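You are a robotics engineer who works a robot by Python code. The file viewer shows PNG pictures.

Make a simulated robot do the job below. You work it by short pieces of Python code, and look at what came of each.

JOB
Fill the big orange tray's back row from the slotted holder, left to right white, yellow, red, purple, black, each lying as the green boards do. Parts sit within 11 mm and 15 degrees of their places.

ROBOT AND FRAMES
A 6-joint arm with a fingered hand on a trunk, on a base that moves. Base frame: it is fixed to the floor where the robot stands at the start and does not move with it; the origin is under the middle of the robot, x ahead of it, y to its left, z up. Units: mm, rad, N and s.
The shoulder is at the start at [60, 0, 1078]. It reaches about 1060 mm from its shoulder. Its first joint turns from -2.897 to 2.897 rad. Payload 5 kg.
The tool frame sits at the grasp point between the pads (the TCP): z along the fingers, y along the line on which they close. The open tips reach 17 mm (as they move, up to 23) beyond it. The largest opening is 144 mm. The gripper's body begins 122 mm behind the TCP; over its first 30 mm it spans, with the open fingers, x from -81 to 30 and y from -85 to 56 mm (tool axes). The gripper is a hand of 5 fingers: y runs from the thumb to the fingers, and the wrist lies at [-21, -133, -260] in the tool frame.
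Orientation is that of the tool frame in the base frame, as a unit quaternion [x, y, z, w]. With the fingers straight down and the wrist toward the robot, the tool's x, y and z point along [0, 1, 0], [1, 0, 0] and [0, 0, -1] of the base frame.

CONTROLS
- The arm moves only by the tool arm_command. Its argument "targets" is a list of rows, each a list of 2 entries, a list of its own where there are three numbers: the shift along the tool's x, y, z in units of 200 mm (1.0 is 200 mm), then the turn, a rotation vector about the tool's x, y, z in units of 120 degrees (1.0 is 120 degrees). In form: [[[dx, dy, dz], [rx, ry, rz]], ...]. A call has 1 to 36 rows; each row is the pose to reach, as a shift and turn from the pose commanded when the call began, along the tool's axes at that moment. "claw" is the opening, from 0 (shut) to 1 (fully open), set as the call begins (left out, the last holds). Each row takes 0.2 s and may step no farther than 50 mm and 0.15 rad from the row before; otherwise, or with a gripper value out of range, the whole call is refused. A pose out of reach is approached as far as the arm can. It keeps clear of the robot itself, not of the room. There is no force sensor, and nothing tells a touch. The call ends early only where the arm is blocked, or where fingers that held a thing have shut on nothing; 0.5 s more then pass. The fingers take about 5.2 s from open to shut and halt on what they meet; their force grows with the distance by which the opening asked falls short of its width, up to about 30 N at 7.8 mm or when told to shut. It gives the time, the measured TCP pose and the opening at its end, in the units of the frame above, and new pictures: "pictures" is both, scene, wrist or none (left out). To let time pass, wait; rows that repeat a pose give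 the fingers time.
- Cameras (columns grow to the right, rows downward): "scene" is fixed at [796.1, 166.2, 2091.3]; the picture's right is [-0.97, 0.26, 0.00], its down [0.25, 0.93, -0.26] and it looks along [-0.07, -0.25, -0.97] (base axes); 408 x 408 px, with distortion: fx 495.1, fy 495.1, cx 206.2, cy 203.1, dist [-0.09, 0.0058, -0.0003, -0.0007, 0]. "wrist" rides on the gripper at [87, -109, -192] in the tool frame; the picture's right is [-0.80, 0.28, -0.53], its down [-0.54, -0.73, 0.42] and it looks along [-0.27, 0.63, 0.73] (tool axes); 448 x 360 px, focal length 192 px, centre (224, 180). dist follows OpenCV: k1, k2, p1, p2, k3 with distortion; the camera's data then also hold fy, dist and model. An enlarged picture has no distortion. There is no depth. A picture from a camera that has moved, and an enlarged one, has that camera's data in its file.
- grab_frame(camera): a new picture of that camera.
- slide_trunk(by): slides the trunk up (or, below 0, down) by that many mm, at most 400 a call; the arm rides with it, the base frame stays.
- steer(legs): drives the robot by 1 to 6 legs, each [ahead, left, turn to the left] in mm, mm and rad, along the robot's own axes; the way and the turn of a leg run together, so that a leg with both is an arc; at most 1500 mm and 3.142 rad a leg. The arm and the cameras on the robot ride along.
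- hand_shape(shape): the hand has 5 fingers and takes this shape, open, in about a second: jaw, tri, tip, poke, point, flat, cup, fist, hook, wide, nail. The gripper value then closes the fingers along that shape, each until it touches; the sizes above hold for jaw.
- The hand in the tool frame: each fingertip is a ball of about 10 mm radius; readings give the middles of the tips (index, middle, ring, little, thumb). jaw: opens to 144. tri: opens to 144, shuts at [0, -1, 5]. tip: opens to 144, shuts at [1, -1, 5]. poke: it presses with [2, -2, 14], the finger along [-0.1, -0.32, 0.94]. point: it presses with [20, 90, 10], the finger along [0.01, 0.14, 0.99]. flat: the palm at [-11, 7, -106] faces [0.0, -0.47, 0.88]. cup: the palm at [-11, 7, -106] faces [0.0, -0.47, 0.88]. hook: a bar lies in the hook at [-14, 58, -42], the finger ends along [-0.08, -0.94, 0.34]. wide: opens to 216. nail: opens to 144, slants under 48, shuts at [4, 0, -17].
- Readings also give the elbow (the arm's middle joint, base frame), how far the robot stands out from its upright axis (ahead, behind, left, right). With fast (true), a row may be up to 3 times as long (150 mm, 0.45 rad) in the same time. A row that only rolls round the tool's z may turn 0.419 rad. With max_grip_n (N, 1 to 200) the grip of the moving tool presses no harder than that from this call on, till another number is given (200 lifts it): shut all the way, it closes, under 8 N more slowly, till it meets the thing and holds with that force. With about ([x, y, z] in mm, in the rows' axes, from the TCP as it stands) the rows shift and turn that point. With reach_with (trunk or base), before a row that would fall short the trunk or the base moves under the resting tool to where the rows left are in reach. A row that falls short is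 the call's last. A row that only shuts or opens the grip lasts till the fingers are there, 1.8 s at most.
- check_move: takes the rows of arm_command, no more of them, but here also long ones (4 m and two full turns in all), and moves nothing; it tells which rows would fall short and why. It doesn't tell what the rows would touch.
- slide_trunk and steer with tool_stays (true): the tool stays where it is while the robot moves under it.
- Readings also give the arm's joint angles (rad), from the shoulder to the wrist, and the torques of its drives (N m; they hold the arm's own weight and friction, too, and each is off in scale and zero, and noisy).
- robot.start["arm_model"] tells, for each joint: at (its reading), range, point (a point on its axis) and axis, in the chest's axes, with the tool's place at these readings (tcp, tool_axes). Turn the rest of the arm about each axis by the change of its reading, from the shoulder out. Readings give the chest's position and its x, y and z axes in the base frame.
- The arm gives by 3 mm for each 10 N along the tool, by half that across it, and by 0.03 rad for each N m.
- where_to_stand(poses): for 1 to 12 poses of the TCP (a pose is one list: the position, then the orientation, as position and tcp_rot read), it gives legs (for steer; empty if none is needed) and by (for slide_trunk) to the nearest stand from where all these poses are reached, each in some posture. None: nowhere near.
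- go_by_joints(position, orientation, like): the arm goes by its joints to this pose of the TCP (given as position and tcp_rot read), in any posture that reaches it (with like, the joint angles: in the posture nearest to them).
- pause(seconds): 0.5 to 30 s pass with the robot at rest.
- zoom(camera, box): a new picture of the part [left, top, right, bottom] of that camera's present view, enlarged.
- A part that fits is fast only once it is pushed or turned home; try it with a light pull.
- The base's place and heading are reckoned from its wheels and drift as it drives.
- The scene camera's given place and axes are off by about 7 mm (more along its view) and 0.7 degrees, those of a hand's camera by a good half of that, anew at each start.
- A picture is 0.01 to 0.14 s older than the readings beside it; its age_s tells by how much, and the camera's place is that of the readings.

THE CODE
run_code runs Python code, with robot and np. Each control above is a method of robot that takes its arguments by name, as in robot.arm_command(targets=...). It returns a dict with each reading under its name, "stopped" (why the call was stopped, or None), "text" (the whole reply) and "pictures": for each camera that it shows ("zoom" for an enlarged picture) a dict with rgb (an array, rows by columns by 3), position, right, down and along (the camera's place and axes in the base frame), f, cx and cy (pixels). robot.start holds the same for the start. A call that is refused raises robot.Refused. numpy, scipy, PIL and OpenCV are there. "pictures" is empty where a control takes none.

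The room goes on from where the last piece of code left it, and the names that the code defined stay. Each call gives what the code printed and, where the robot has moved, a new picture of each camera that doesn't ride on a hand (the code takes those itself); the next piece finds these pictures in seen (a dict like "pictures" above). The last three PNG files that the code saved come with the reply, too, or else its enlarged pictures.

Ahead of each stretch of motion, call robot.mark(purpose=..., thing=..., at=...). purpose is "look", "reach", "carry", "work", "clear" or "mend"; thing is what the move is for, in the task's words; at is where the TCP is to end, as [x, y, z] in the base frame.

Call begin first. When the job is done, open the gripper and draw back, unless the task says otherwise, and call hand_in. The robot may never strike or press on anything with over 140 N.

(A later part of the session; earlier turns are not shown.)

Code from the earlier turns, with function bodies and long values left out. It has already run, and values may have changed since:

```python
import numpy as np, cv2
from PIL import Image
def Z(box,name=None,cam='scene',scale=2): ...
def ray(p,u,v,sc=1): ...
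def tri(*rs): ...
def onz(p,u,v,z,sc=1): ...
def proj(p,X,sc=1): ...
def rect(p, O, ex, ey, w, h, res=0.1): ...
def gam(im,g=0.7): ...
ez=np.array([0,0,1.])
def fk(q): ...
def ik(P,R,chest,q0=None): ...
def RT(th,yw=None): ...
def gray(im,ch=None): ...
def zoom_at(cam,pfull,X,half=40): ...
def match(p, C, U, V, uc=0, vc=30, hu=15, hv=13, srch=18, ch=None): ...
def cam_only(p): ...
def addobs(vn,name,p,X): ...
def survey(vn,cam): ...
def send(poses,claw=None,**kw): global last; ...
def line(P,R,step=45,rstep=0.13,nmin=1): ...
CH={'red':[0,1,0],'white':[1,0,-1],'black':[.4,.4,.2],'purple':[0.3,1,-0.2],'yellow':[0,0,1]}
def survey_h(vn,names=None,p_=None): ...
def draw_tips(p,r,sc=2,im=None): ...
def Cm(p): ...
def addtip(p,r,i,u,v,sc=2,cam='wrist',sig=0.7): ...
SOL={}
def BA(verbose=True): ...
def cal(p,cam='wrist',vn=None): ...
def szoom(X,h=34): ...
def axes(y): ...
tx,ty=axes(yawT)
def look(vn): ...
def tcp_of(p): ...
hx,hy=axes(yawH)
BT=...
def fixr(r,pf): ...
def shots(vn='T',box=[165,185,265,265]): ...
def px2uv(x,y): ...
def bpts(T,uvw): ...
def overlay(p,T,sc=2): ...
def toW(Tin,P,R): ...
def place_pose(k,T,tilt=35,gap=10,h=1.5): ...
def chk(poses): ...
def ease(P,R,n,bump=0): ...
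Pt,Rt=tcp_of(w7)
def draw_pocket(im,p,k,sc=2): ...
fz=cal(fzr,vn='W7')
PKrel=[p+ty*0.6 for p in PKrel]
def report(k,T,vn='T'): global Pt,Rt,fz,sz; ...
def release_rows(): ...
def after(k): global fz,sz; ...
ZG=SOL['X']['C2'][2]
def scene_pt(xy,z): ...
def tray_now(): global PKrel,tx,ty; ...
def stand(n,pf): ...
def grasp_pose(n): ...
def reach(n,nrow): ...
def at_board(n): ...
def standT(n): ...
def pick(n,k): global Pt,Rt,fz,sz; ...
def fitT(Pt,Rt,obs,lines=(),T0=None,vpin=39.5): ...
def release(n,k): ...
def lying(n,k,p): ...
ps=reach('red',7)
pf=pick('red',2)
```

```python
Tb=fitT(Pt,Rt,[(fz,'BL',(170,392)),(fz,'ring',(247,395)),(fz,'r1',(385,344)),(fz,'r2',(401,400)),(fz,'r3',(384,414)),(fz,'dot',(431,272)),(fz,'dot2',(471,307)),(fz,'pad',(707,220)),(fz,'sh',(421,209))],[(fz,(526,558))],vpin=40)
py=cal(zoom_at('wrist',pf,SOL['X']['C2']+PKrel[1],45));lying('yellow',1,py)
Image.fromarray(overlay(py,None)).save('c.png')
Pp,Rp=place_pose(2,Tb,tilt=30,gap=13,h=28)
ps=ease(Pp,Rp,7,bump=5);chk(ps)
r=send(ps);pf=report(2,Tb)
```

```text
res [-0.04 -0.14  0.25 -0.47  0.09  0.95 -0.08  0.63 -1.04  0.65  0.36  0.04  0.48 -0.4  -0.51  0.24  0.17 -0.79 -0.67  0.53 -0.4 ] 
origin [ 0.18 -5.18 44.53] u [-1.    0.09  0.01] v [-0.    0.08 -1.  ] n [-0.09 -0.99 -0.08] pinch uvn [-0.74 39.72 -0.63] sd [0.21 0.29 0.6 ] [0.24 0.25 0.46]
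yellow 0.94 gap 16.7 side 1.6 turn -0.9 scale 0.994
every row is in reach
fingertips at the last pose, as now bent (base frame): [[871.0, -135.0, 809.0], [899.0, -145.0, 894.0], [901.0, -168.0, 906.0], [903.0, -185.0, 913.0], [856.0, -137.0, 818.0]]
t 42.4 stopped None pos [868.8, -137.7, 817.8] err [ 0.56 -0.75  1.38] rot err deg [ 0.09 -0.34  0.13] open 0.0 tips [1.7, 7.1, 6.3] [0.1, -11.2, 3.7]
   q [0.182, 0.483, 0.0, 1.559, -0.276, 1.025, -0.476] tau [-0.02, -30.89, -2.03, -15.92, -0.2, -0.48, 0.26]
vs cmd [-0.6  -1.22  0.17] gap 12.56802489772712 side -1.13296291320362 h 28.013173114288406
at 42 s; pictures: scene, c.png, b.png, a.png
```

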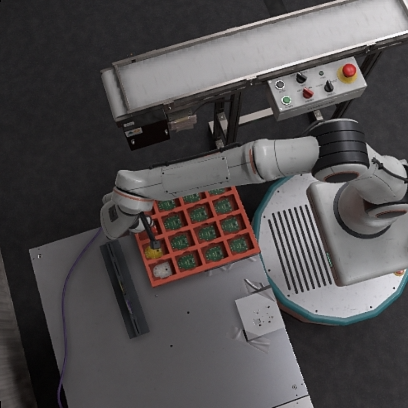

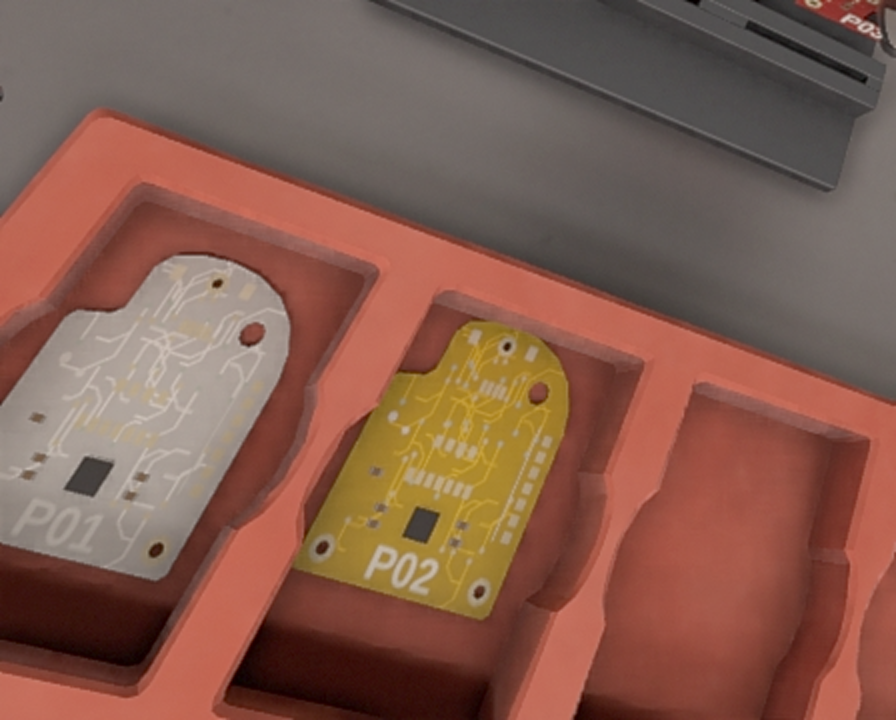

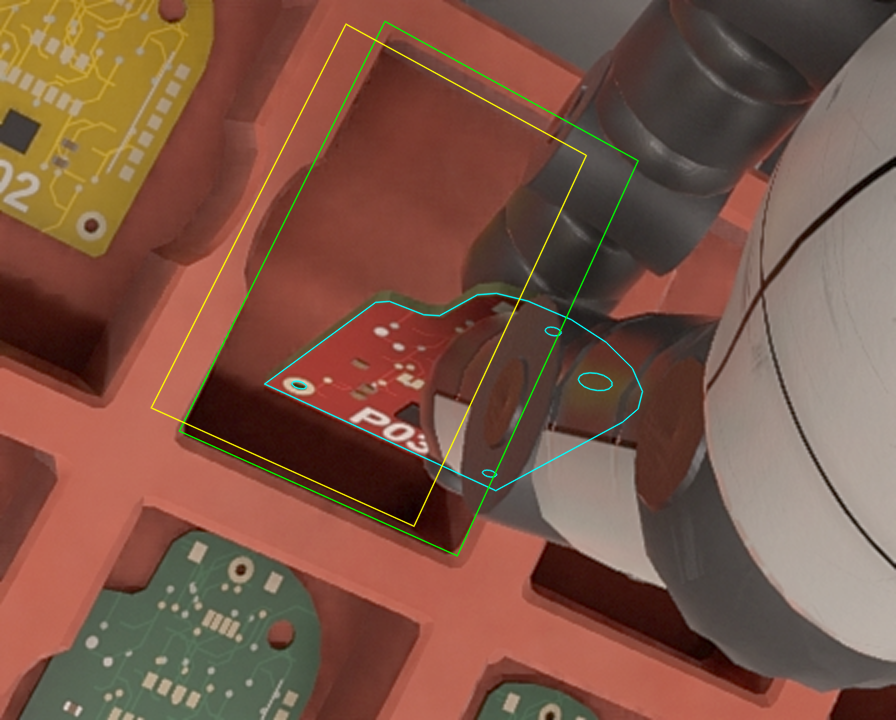

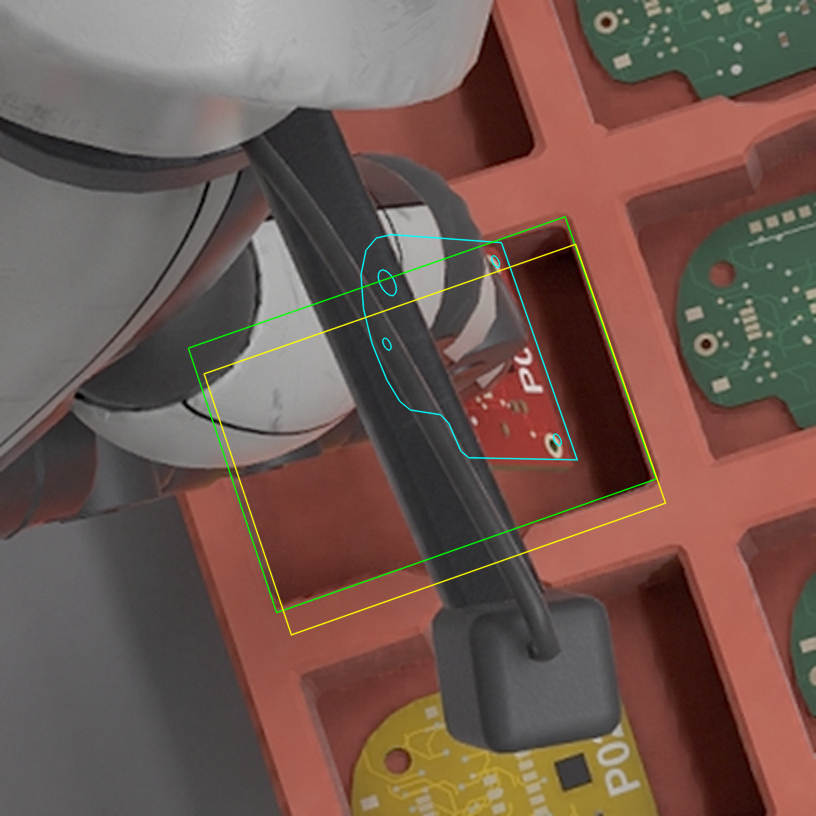

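```python
C1=SOL['X']['C2']+PKrel[1]
py2=cal(zoom_at('wrist',pf,C1-ez*15,36))
def pnp(n,k,p,C=None):
    C=SOL['X']['C2']+PKrel[k] if C is None else C;C=np.r_[C[:2],ZG]
    f,cc=match(p,C+tx*9,-ty,tx,srch=12,ch=CH.get(n))
    out={}
    for nm,(u,v) in {'top':px2uv(483,213),'L':px2uv(350,616),'R':px2uv(660,598)}.items():
        g,c2=match(p,f(u,v),-ty,tx,uc=u,vc=v,hu=2.7,hv=2.7,srch=2,ch=CH.get(n) if n!='white' else None)
        if g and c2>.6: out[nm]=ray(p,*proj(p,g(u,v)))
    return out
A_=pnp('yellow',1,py);B_=pnp('yellow',1,py2)
for nm in A_:
    if nm in B_: print(nm,tri(A_[nm],B_[nm]))
print(py['position'],py2['position'])
Image.fromarray(overlay(py2,None)).save('c.png')
```

```text
top (array([889.29, -77.56, 739.15]), [0.0, 0.0])
L (array([847.25, -64.56, 737.97]), [0.0, 0.0])
R (array([849.63, -96.74, 738.46]), [0.0, 0.0])
[ 851.34  -29.32 1016.21] [ 843.2   -41.96 1037.3 ]
at 42 s; pictures: c.png
```

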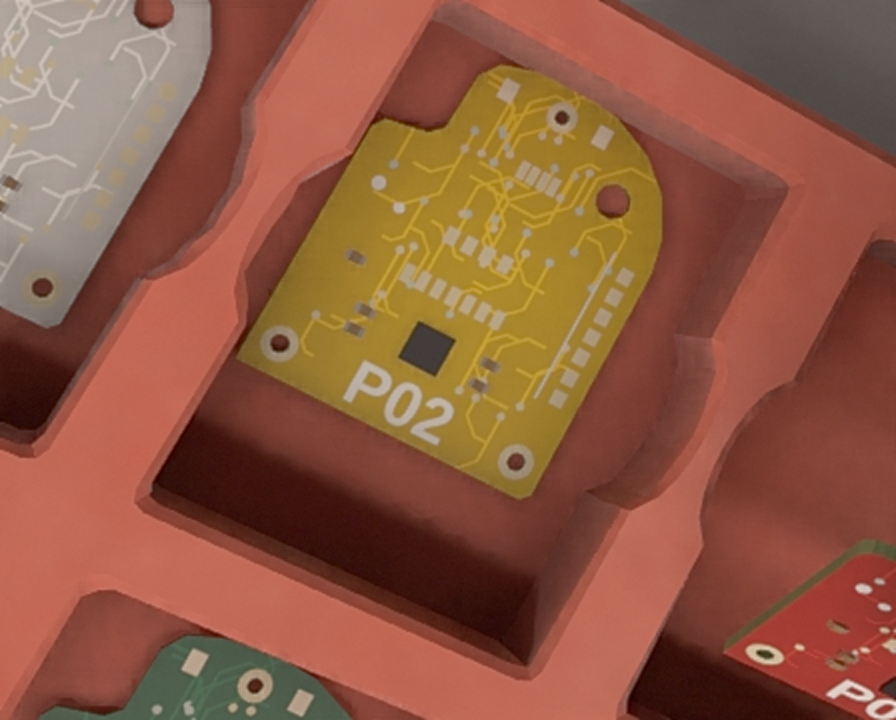

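```python
Pp,Rp=place_pose(2,Tb,tilt=30,gap=8,h=1.5)
r=send(ease(Pp-ty*0.7,Rp,5))
pf=report(2,Tb)
```

```text
t 43.7 stopped None pos [863.1, -136.9, 790.7] err [-0.22  1.2   0.78] rot err deg [ 0.11 -0.36  0.21] open 0.0 tips [1.7, 7.1, 6.3] [0.1, -11.2, 3.7]
   q [0.182, 0.506, 0.0, 1.595, -0.257, 0.958, -0.457] tau [0.11, -31.28, -2.08, -15.52, 0.02, -0.62, 0.23]
vs cmd [-0.56  0.49  1.36] gap 7.587609192479231 side -0.1409236129792025 h 2.8056699341509557
at 44 s; pictures: scene, b.png, a.png
```

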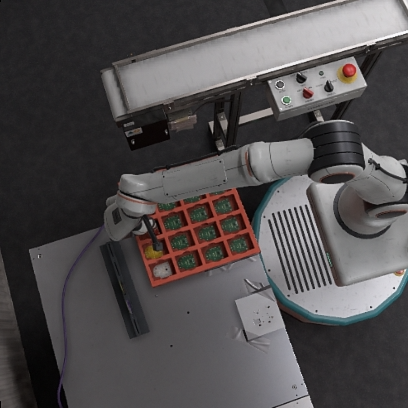

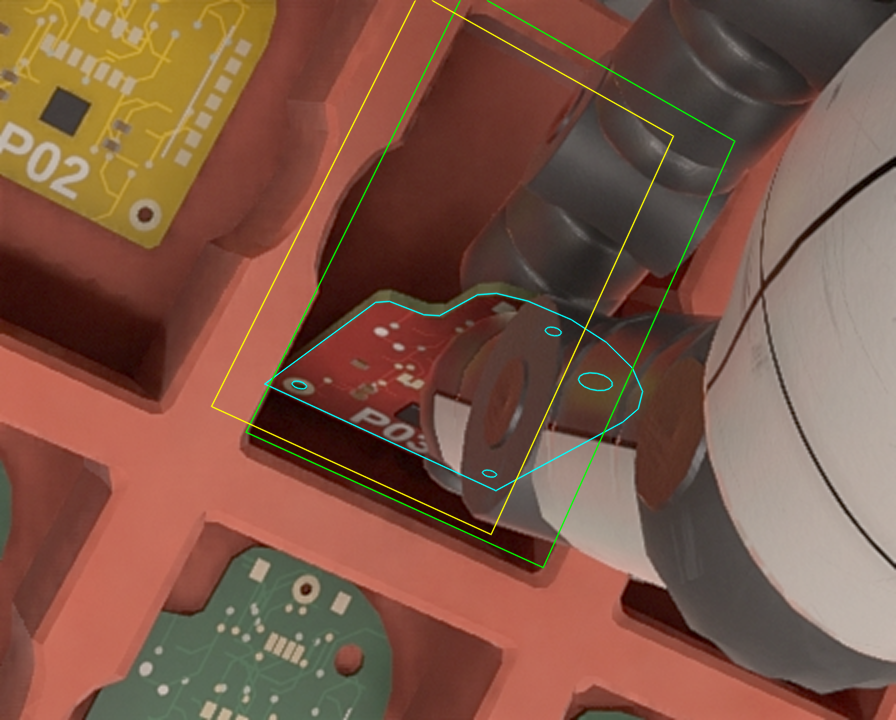

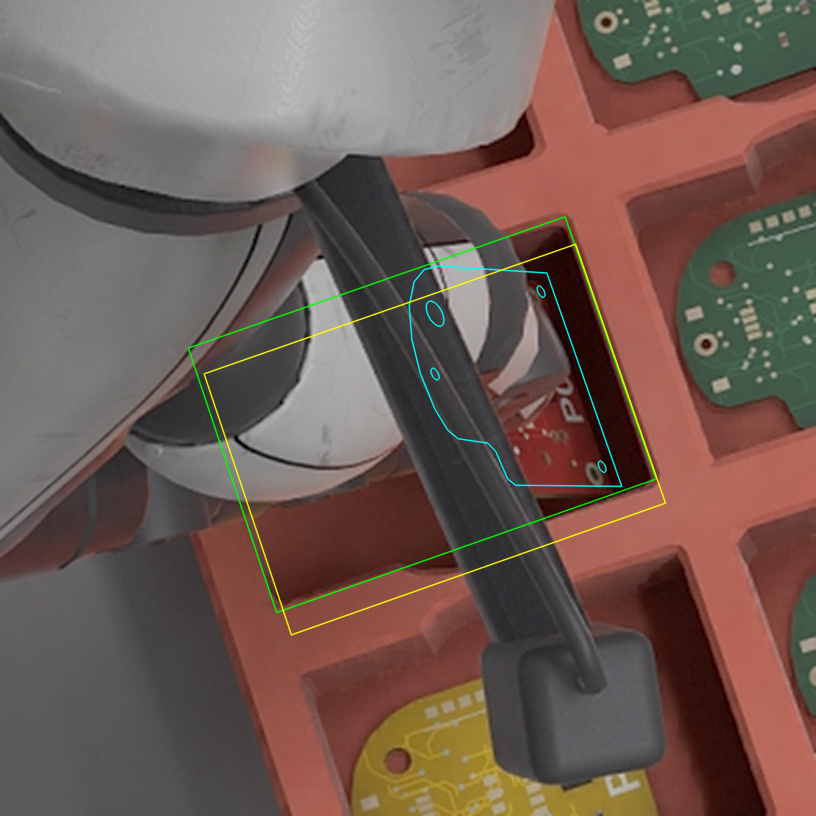

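```python
pf=release('red',2);lying('red',2,fz)
for n in ('purple','black'): stand(n,pf)
```

```text
t 46.5 stopped None pos [887.3, -136.3, 814.1] err [-0.92 -0.47  1.18] rot err deg [ 0.04 -0.42  0.31] open 19.0 tips [0.7, 19.7, 5.9] [-0.8, -20.6, 4.1]
   q [0.171, 0.541, 0.0, 1.48, -0.288, 1.052, -0.473] tau [-0.23, -31.7, -1.84, -16.25, -0.03, -0.66, 0.24]
9 boards; turn deg -0.11 resid 0.12 pocket shifts [array([ 0.97, -0.31]), array([ 0.87, -0.32]), array([ 0.76, -0.33]), array([ 0.66, -0.34]), array([ 0.55, -0.35])]
vs cmd [-0.88  0.2   0.38]
red 0.97 gap 12.9 side -0.8 turn -1.2 scale 0.999
purple 0.96 [961.79  51.47 761.28] [961.82  51.47 783.28] vs stored [-0.98  0.28  0.  ]
black 0.96 [967.2   -2.47 761.28] [967.22  -2.47 783.28] vs stored [-0.98  0.19  0.  ]
at 47 s; pictures: scene, b.png, a.png
```

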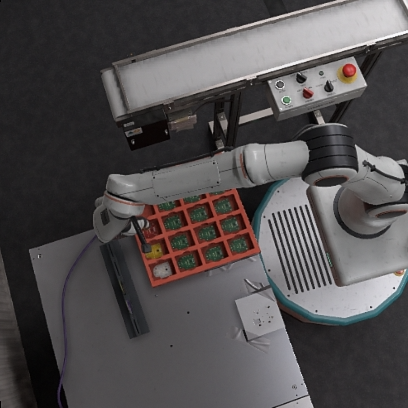

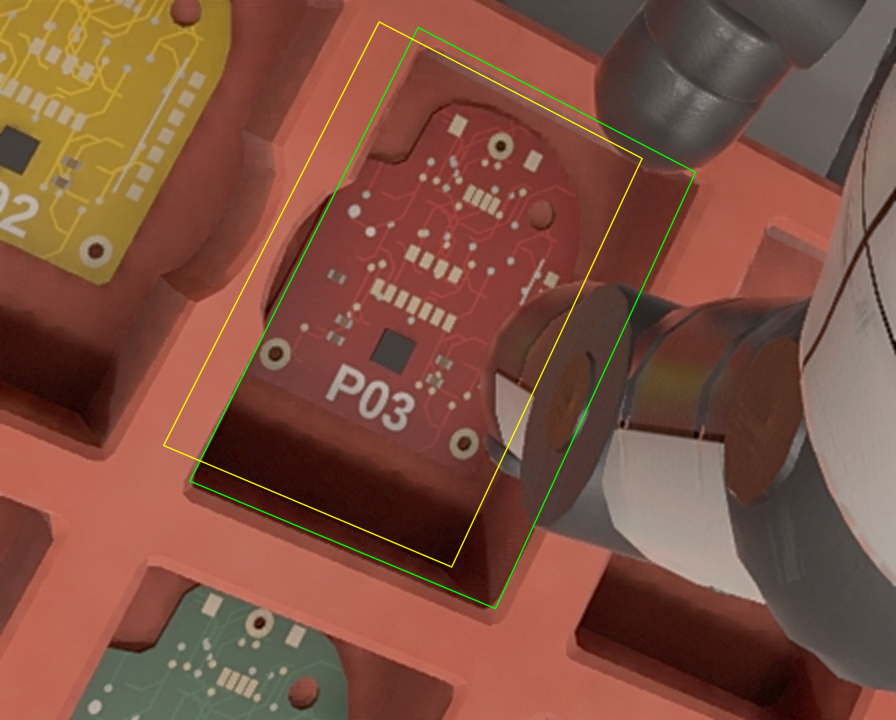

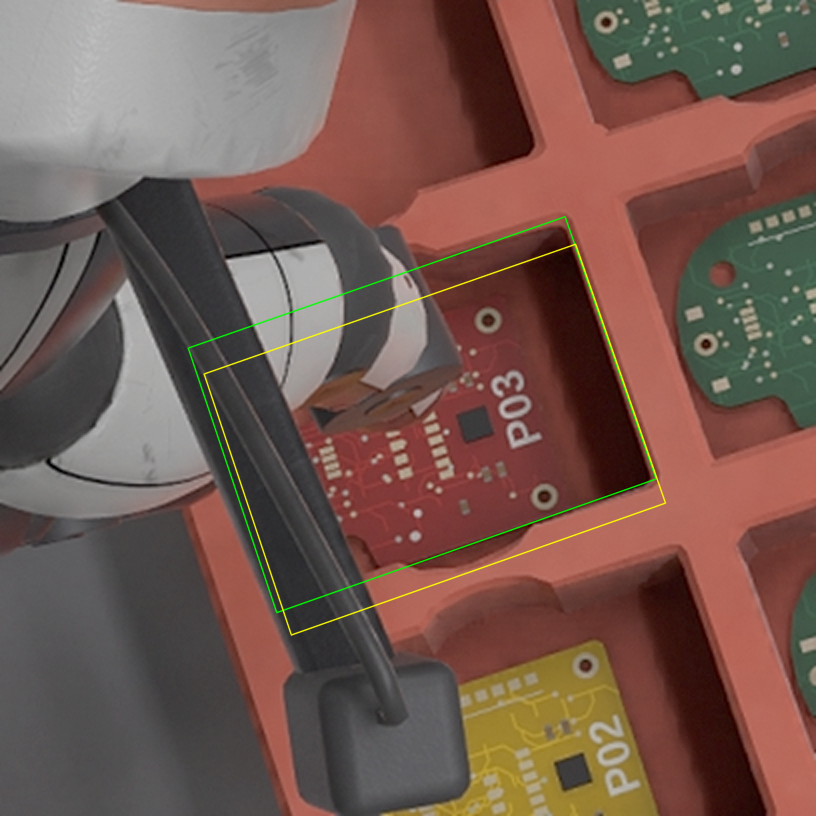

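```python
BT['purple']=BT['purple']+[0.4,0,0]
ps=reach('purple',8)
r=send(ps)
pf=at_board('purple');stand('purple',pf)
```

```text
every row is in reach
fingertips at the last pose, as now bent (base frame): [[984.0, 52.0, 785.0], [955.0, 38.0, 857.0], [951.0, 15.0, 868.0], [949.0, -1.0, 877.0], [944.0, 50.0, 785.0]]
t 49.6 stopped None pos [966.0, 50.7, 790.3] err [0.5  0.77 1.33] rot err deg [ 0.03 -0.31  0.14] open 19.0 tips [0.7, 19.7, 5.9] [-0.8, -20.6, 4.1]
   q [-0.12, 0.463, 0.0, 1.782, -0.36, 0.225, 0.307] tau [0.42, -30.71, -2.07, -15.98, -0.39, -1.87, 0.28]
off [-0.92 -0.38  0.42]
purple 0.83 [961.33  50.44 761.28] [961.29  50.42 783.28] vs stored [-1.91 -0.77  0.  ]
at 50 s; pictures: scene, b.png, a.png
```

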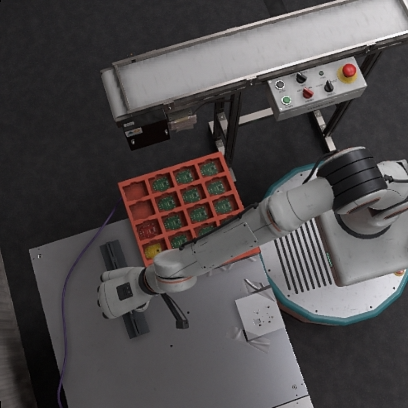

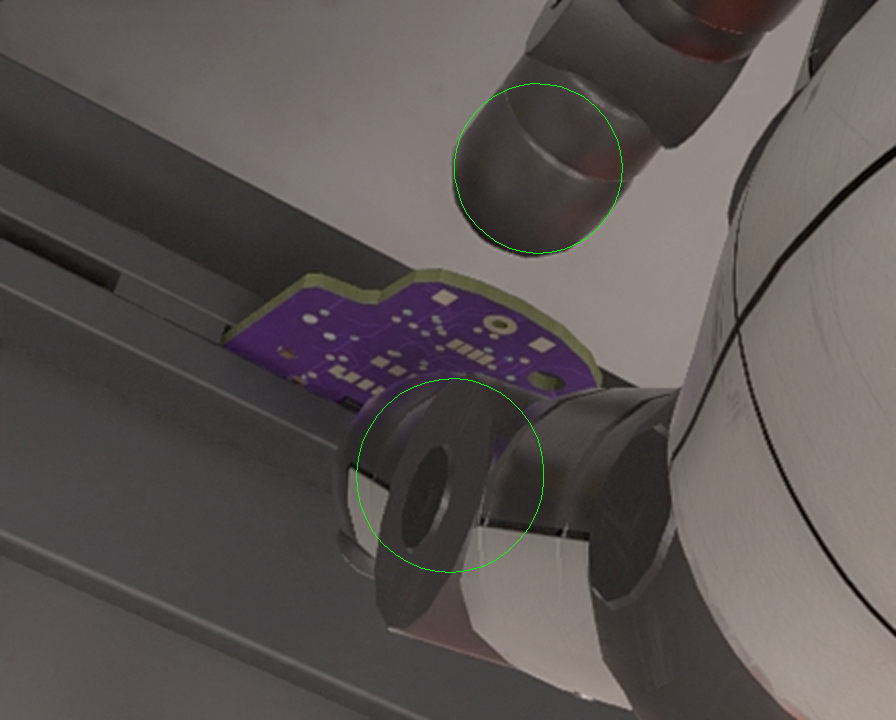

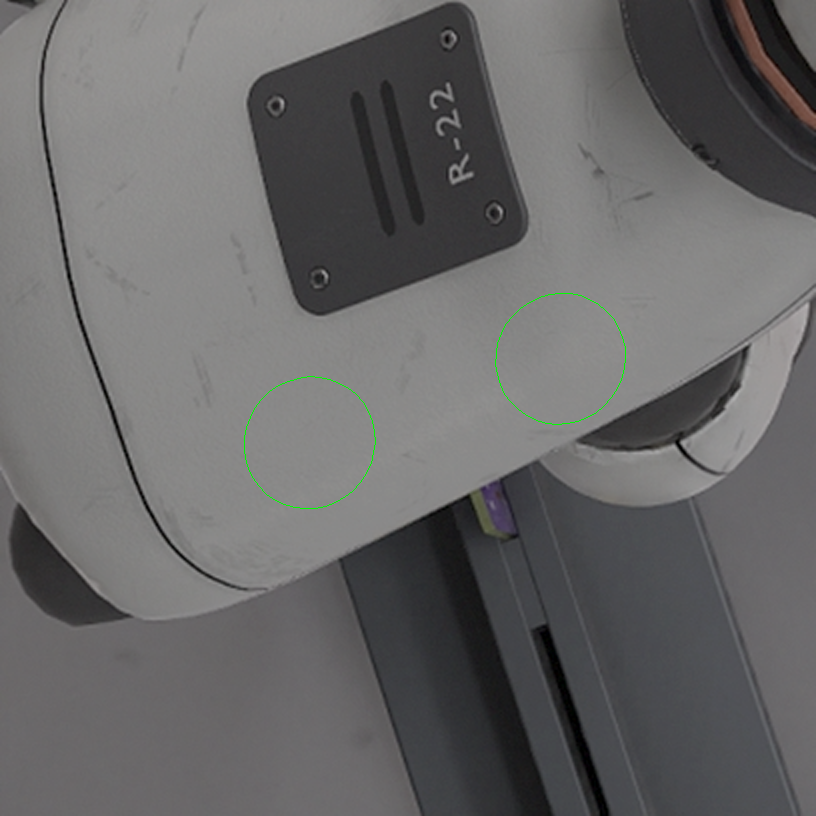

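```python
pf=pick('purple',3)
```

```text
t 50.9 stopped None pos [966.0, 50.6, 790.5] err [0.5  0.67 1.53] rot err deg [-0.13 -0.31  0.13] open 0.1 tips [2.5, 6.5, 6.2] [-0.3, -12.7, 3.8]
   q [-0.12, 0.463, 0.0, 1.782, -0.36, 0.225, 0.307] tau [0.12, -30.12, -1.91, -16.09, -0.35, -1.91, 0.27]
t 52.5 stopped None pos [965.3, 50.5, 829.7] err [-0.7   0.57  0.73] rot err deg [ 0.03 -0.31  0.14] open 0.1 tips [1.6, 4.9, 6.3] [0.8, -12.8, 4.4]
   q [-0.12, 0.403, 0.0, 1.758, -0.295, 0.318, 0.194] tau [0.31, -29.87, -1.92, -16.6, -0.24, -1.89, 0.2]
vs cmd [-0.12 -0.3   0.5 ]
at 53 s; pictures: scene, b.png, w.png
```

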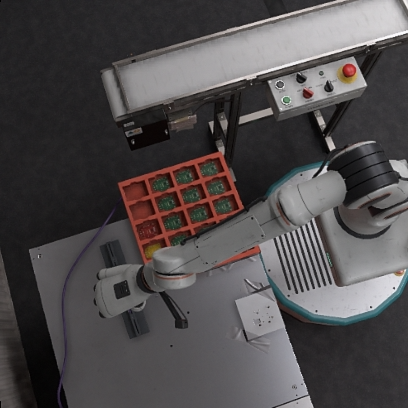

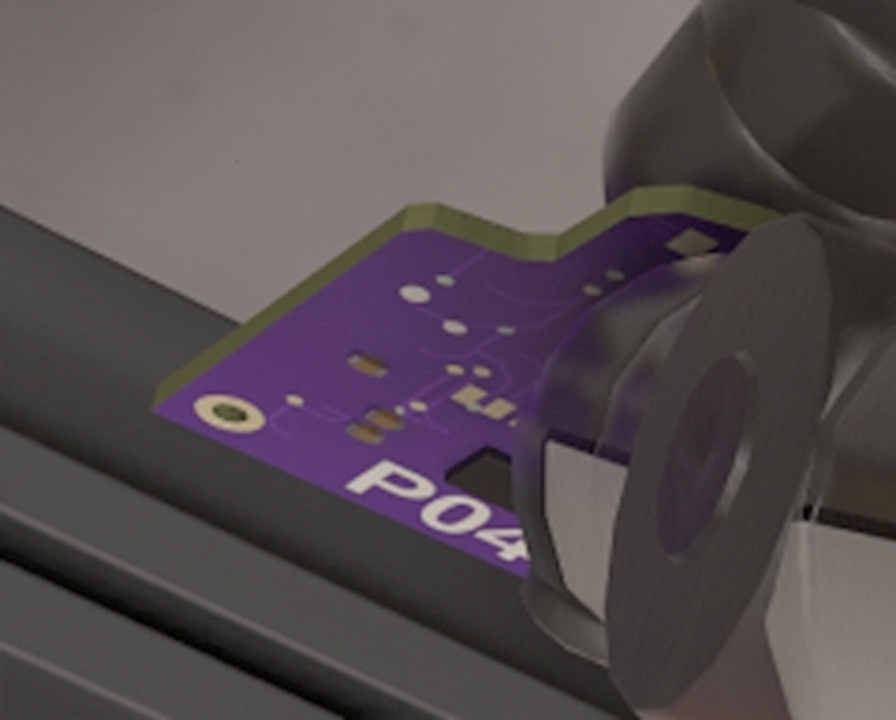

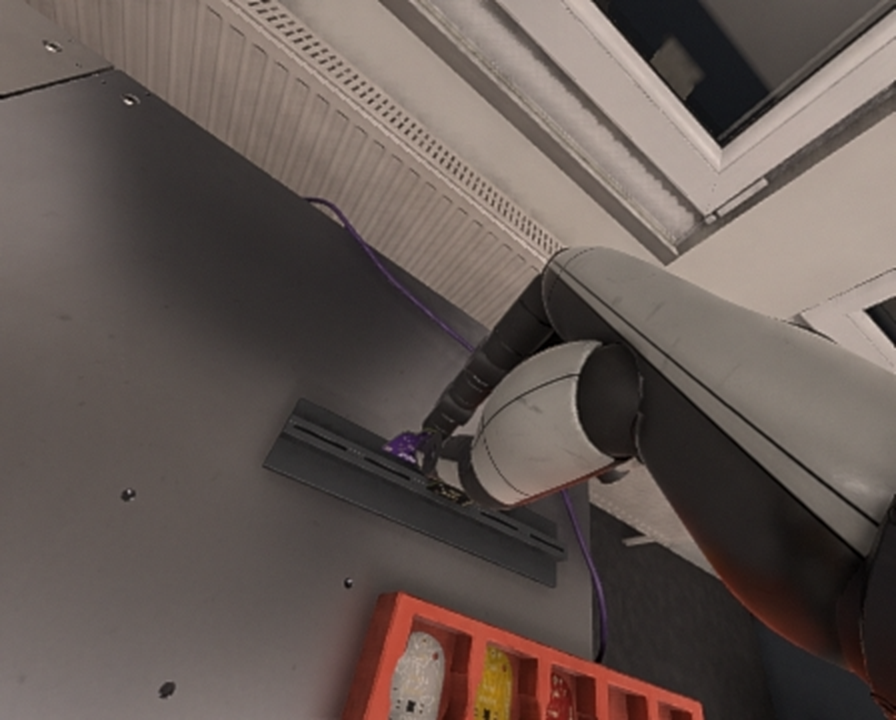

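```python
Tb=fitT(Pt,Rt,[(fz,'BL',(152,410)),(fz,'ring',(229,413)),(fz,'r1',(368,364)),(fz,'r2',(384,419)),(fz,'r3',(367,433)),(fz,'dot',(414,293)),(fz,'dot2',(455,327)),(fz,'pad',(691,243)),(fz,'sh',(404,231))],[(fz,(520,579))],vpin=40)
Pp,Rp=place_pose(3,Tb,tilt=30,gap=13,h=28)
ps=ease(Pp,Rp,10,bump=12);ps=[(P-hx*16*np.sin(np.pi*(i+1)/10),R) for i,(P,R) in enumerate(ps)];chk(ps)
r=send(ps);pf=report(3,Tb)
```

```text
res [-0.02 -0.18  0.4  -0.39  0.05  0.86 -0.07  0.59 -1.06  0.48  0.38  0.04  0.2  -0.16 -0.41  0.25  0.17 -0.78 -0.57  0.97 -0.66] 
origin [ 0.71 -6.59 44.74] u [-1.    0.1   0.01] v [-0.01  0.08 -1.  ] n [-0.1  -0.99 -0.08] pinch uvn [-0.72 39.53 -0.32] sd [0.21 0.29 0.61] [0.24 0.25 0.44]
every row is in reach
fingertips at the last pose, as now bent (base frame): [[876.0, -193.0, 809.0], [907.0, -202.0, 894.0], [908.0, -226.0, 905.0], [910.0, -242.0, 913.0], [861.0, -195.0, 818.0]]
t 55.0 stopped None pos [874.1, -195.8, 816.6] err [-0.96 -0.76  0.68] rot err deg [ 0.   -0.19  0.01] open 0.1 tips [1.6, 4.9, 6.3] [0.8, -12.8, 4.4]
   q [0.269, 0.543, 0.0, 1.47, -0.279, 1.068, -0.581] tau [-0.23, -32.24, -1.94, -15.8, -0.09, -0.53, 0.24]
vs cmd [-1.79 -1.46  0.88] gap 11.12084240516879 side -1.2904936341220166 h 28.85334977629327
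at 55 s; pictures: scene, b.png, a.png
```

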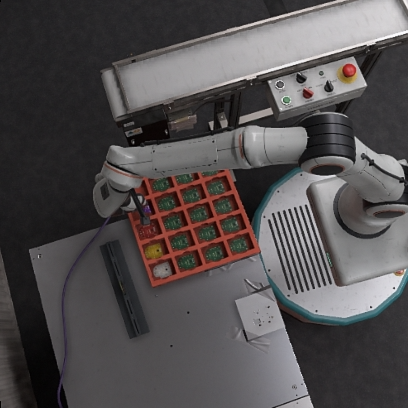

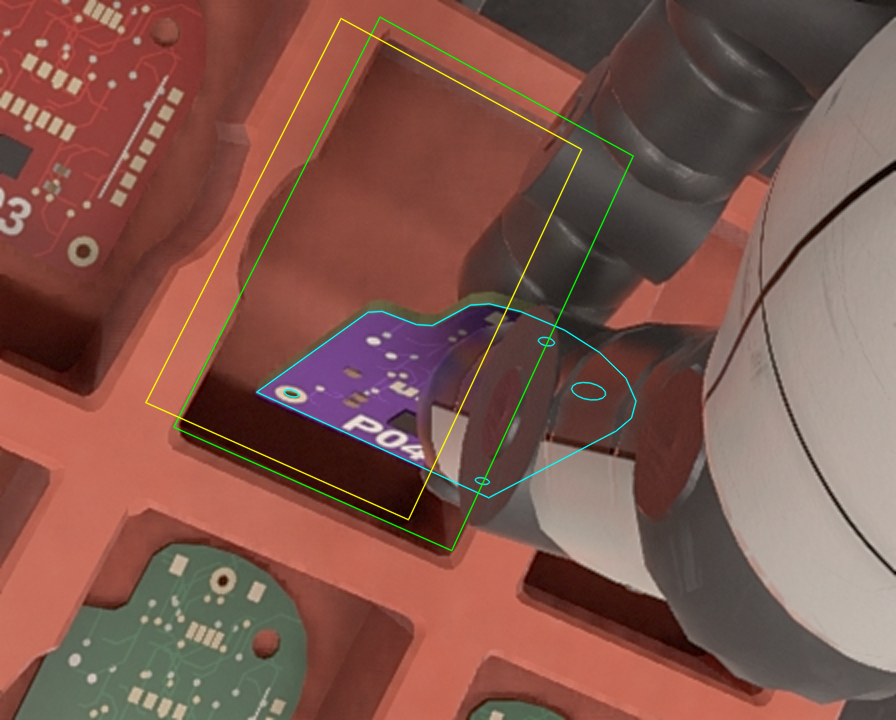

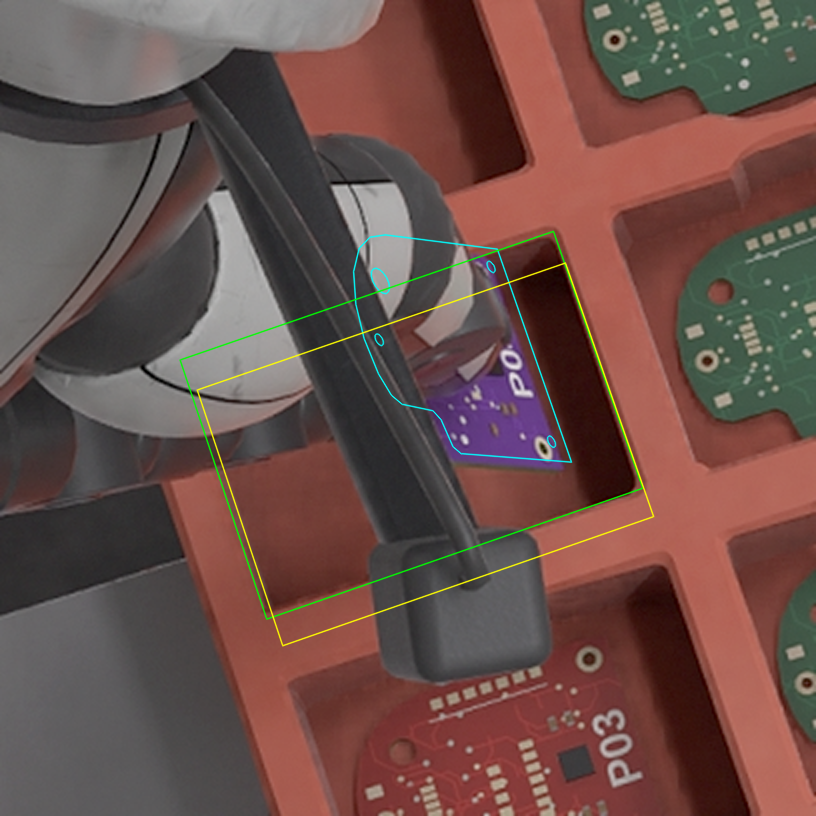

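```python
Pp,Rp=place_pose(3,Tb,tilt=30,gap=8,h=1.5)
r=send(ease(Pp-ty*0.3,Rp,5))
pf=report(3,Tb)
```

```text
t 56.2 stopped None pos [869.2, -195.0, 790.4] err [-0.91  0.8   0.98] rot err deg [-0.22 -0.09  0.14] open 0.1 tips [1.6, 4.9, 6.3] [0.8, -12.8, 4.4]
   q [0.269, 0.557, 0.0, 1.515, -0.26, 0.997, -0.559] tau [0.35, -32.65, -1.91, -15.72, 0.05, -0.58, 0.24]
vs cmd [-1.83  1.41 -0.25] gap 6.353480572571691 side 1.1628779682126107 h 1.224686847908174
at 56 s; pictures: scene, b.png, a.png
```

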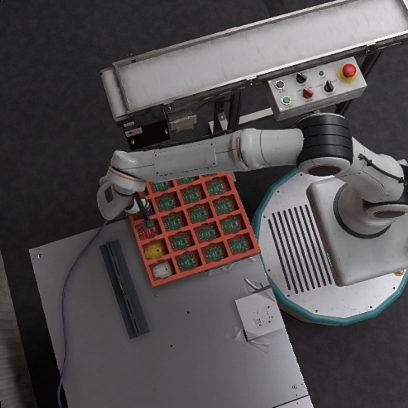

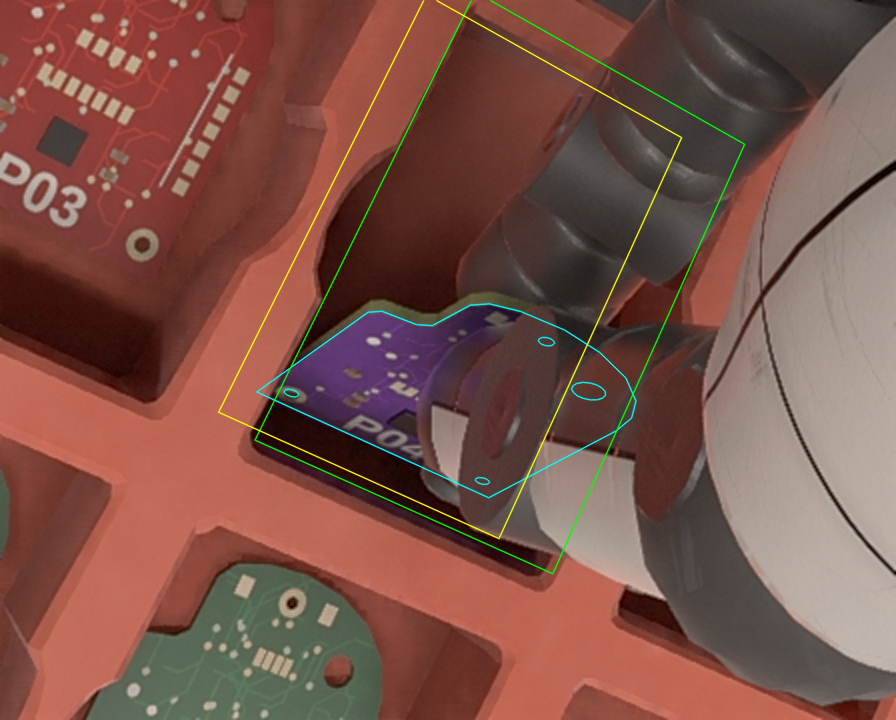

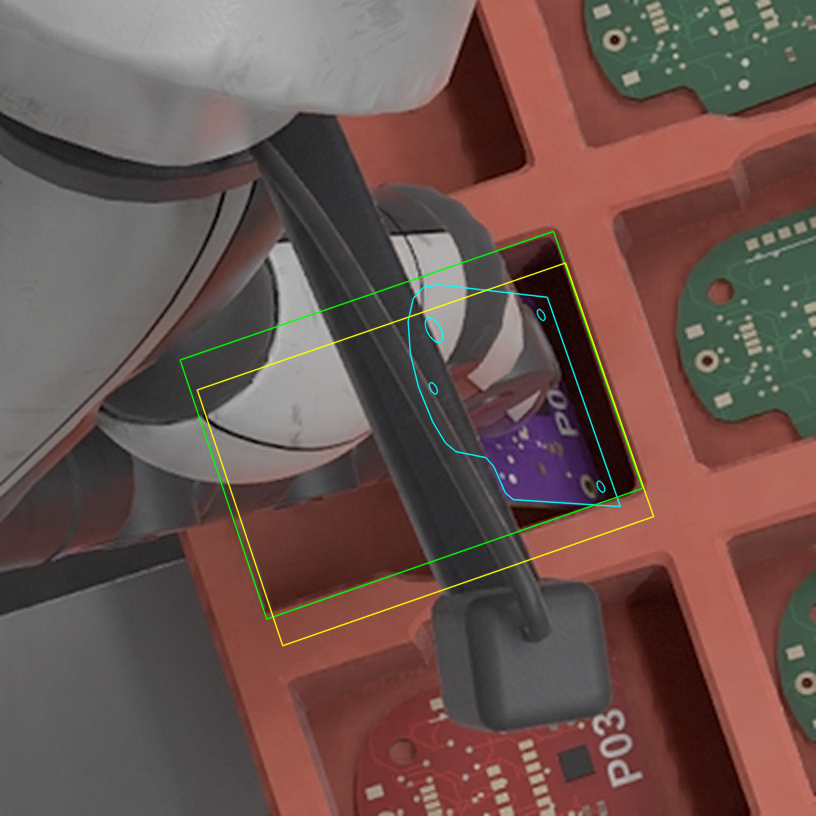

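```python
pf=release('purple',3);lying('purple',3,fz)
stand('black',pf)
```

```text
t 58.9 stopped None pos [895.4, -192.9, 813.6] err [0.4  0.62 1.18] rot err deg [-0.22 -0.09  0.14] open 18.9 tips [1.5, 18.9, 5.4] [0.3, -21.2, 3.9]
   q [0.255, 0.6, 0.0, 1.389, -0.295, 1.096, -0.572] tau [0.71, -33.07, -1.88, -16.62, 0.02, -0.51, 0.15]
12 boards; turn deg -0.1 resid 0.16 pocket shifts [array([ 0.97, -0.31]), array([ 0.86, -0.32]), array([ 0.76, -0.32]), array([ 0.65, -0.33]), array([ 0.55, -0.34])]
vs cmd [-0.9  -0.09  0.86]
purple 0.97 gap 8.5 side 0.5 turn 3.2 scale 1.001
black 0.96 [966.79  -2.44 761.28] [966.85  -2.43 783.28] vs stored [-1.35  0.23  0.  ]
at 59 s; pictures: scene, b.png, a.png
```

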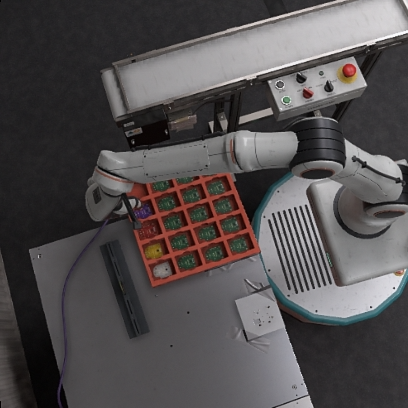

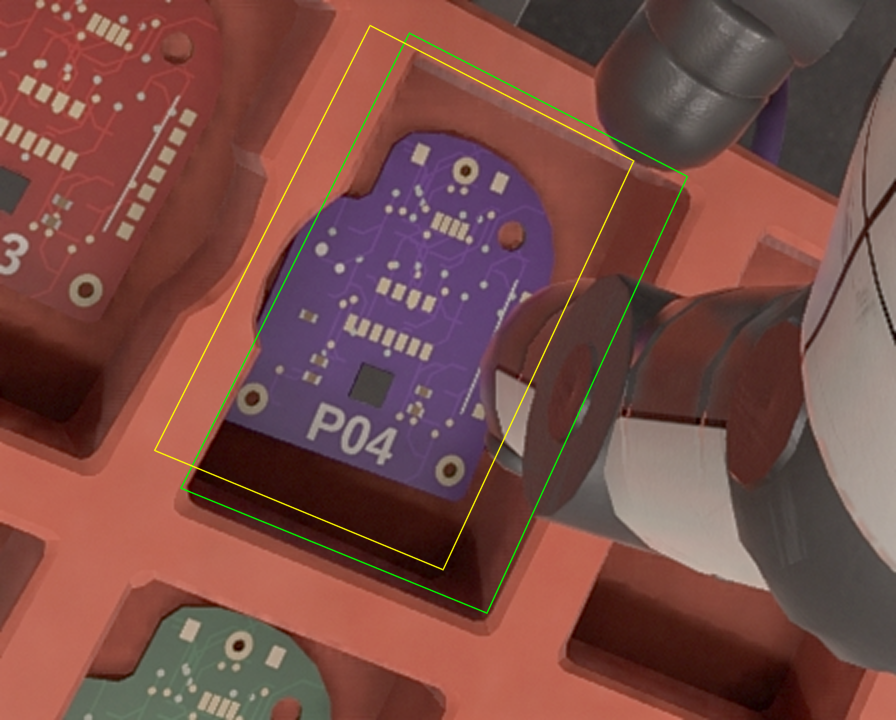

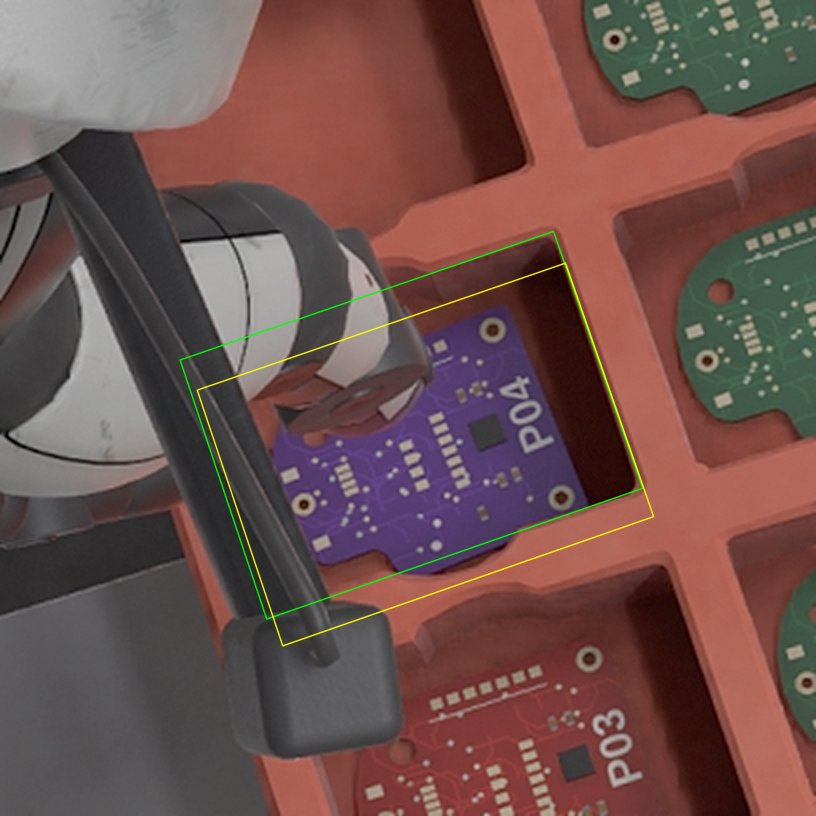

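```python
BT['black']=BT['black']+[-0.3,0,0]
ps=reach('black',8)
r=send(ps)
pf=at_board('black');stand('black',pf)
```

```text
every row is in reach
fingertips at the last pose, as now bent (base frame): [[989.0, -2.0, 786.0], [960.0, -16.0, 857.0], [955.0, -39.0, 868.0], [953.0, -55.0, 877.0], [949.0, -4.0, 785.0]]
t 61.8 stopped None pos [969.6, -3.1, 789.0] err [-0.6   0.82  0.03] rot err deg [ 0.04  0.02 -0.27] open 18.9 tips [1.5, 18.9, 5.4] [0.5, -19.6, 3.7]
   q [-0.021, 0.468, 0.0, 1.775, -0.024, 0.222, -0.091] tau [-0.08, -30.99, -1.88, -16.29, -0.16, -1.94, 0.23]
off [-0.32  0.72 -1.06]
black 0.85 [967.44  -2.38 761.28] [967.39  -2.36 783.28] vs stored [-0.51  0.3   0.  ]
at 62 s; pictures: scene, b.png, a.png
```

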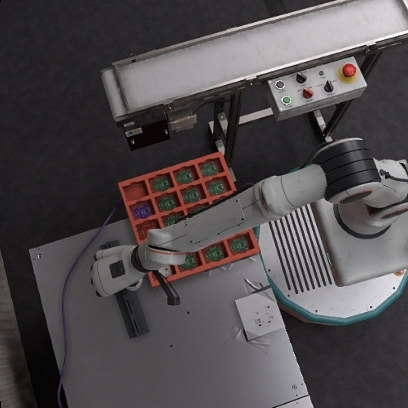

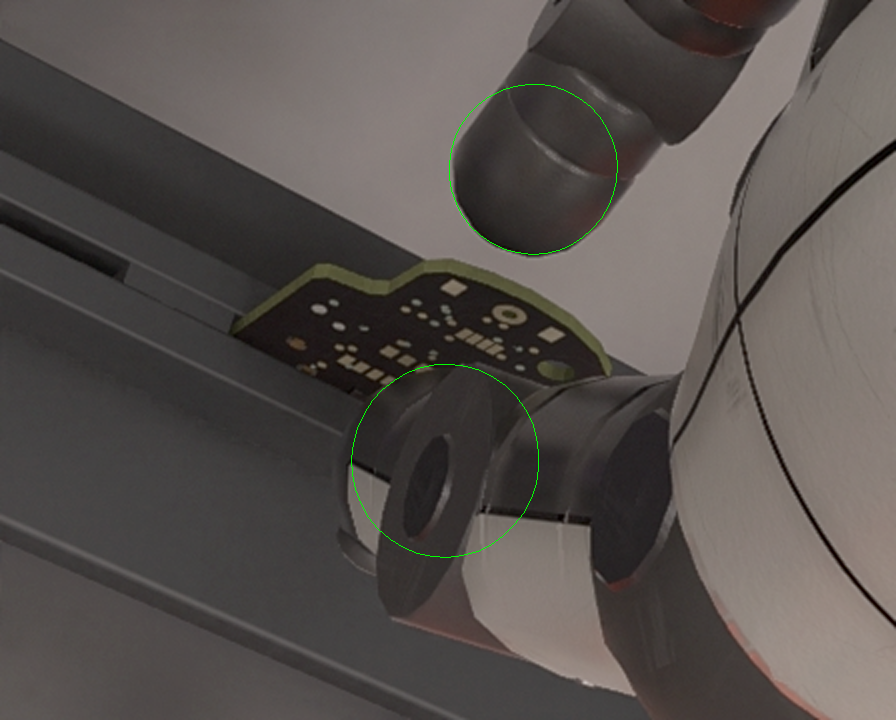

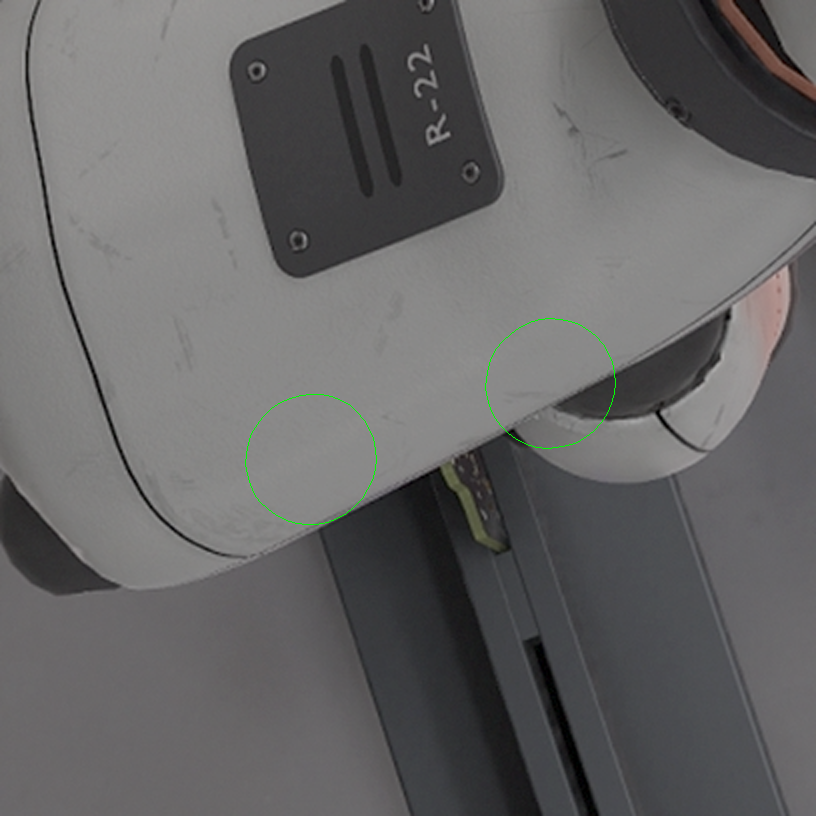

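```python
pf=pick('black',4)
```

```text
t 62.9 stopped None pos [969.4, -3.5, 789.3] err [-0.8   0.42  0.33] rot err deg [ 0.04 -0.15 -0.19] open 0.0 tips [2.6, 5.2, 4.6] [0.4, -12.7, 5.4]
   q [-0.021, 0.466, 0.0, 1.777, -0.023, 0.218, -0.093] tau [0.16, -29.94, -1.88, -15.82, -0.17, -1.78, 0.23]
t 64.3 stopped None pos [970.1, -4.0, 829.6] err [-0.6  -0.08  0.63] rot err deg [ 0.03 -0.15 -0.11] open 0.0 tips [2.5, 4.0, 4.4] [0.4, -12.7, 5.4]
   q [-0.021, 0.408, 0.0, 1.751, -0.059, 0.316, -0.105] tau [0.33, -28.83, -1.73, -16.86, -0.15, -1.8, 0.17]
vs cmd [-1.45 -0.34  0.06]
at 64 s; pictures: scene, b.png, w.png
```

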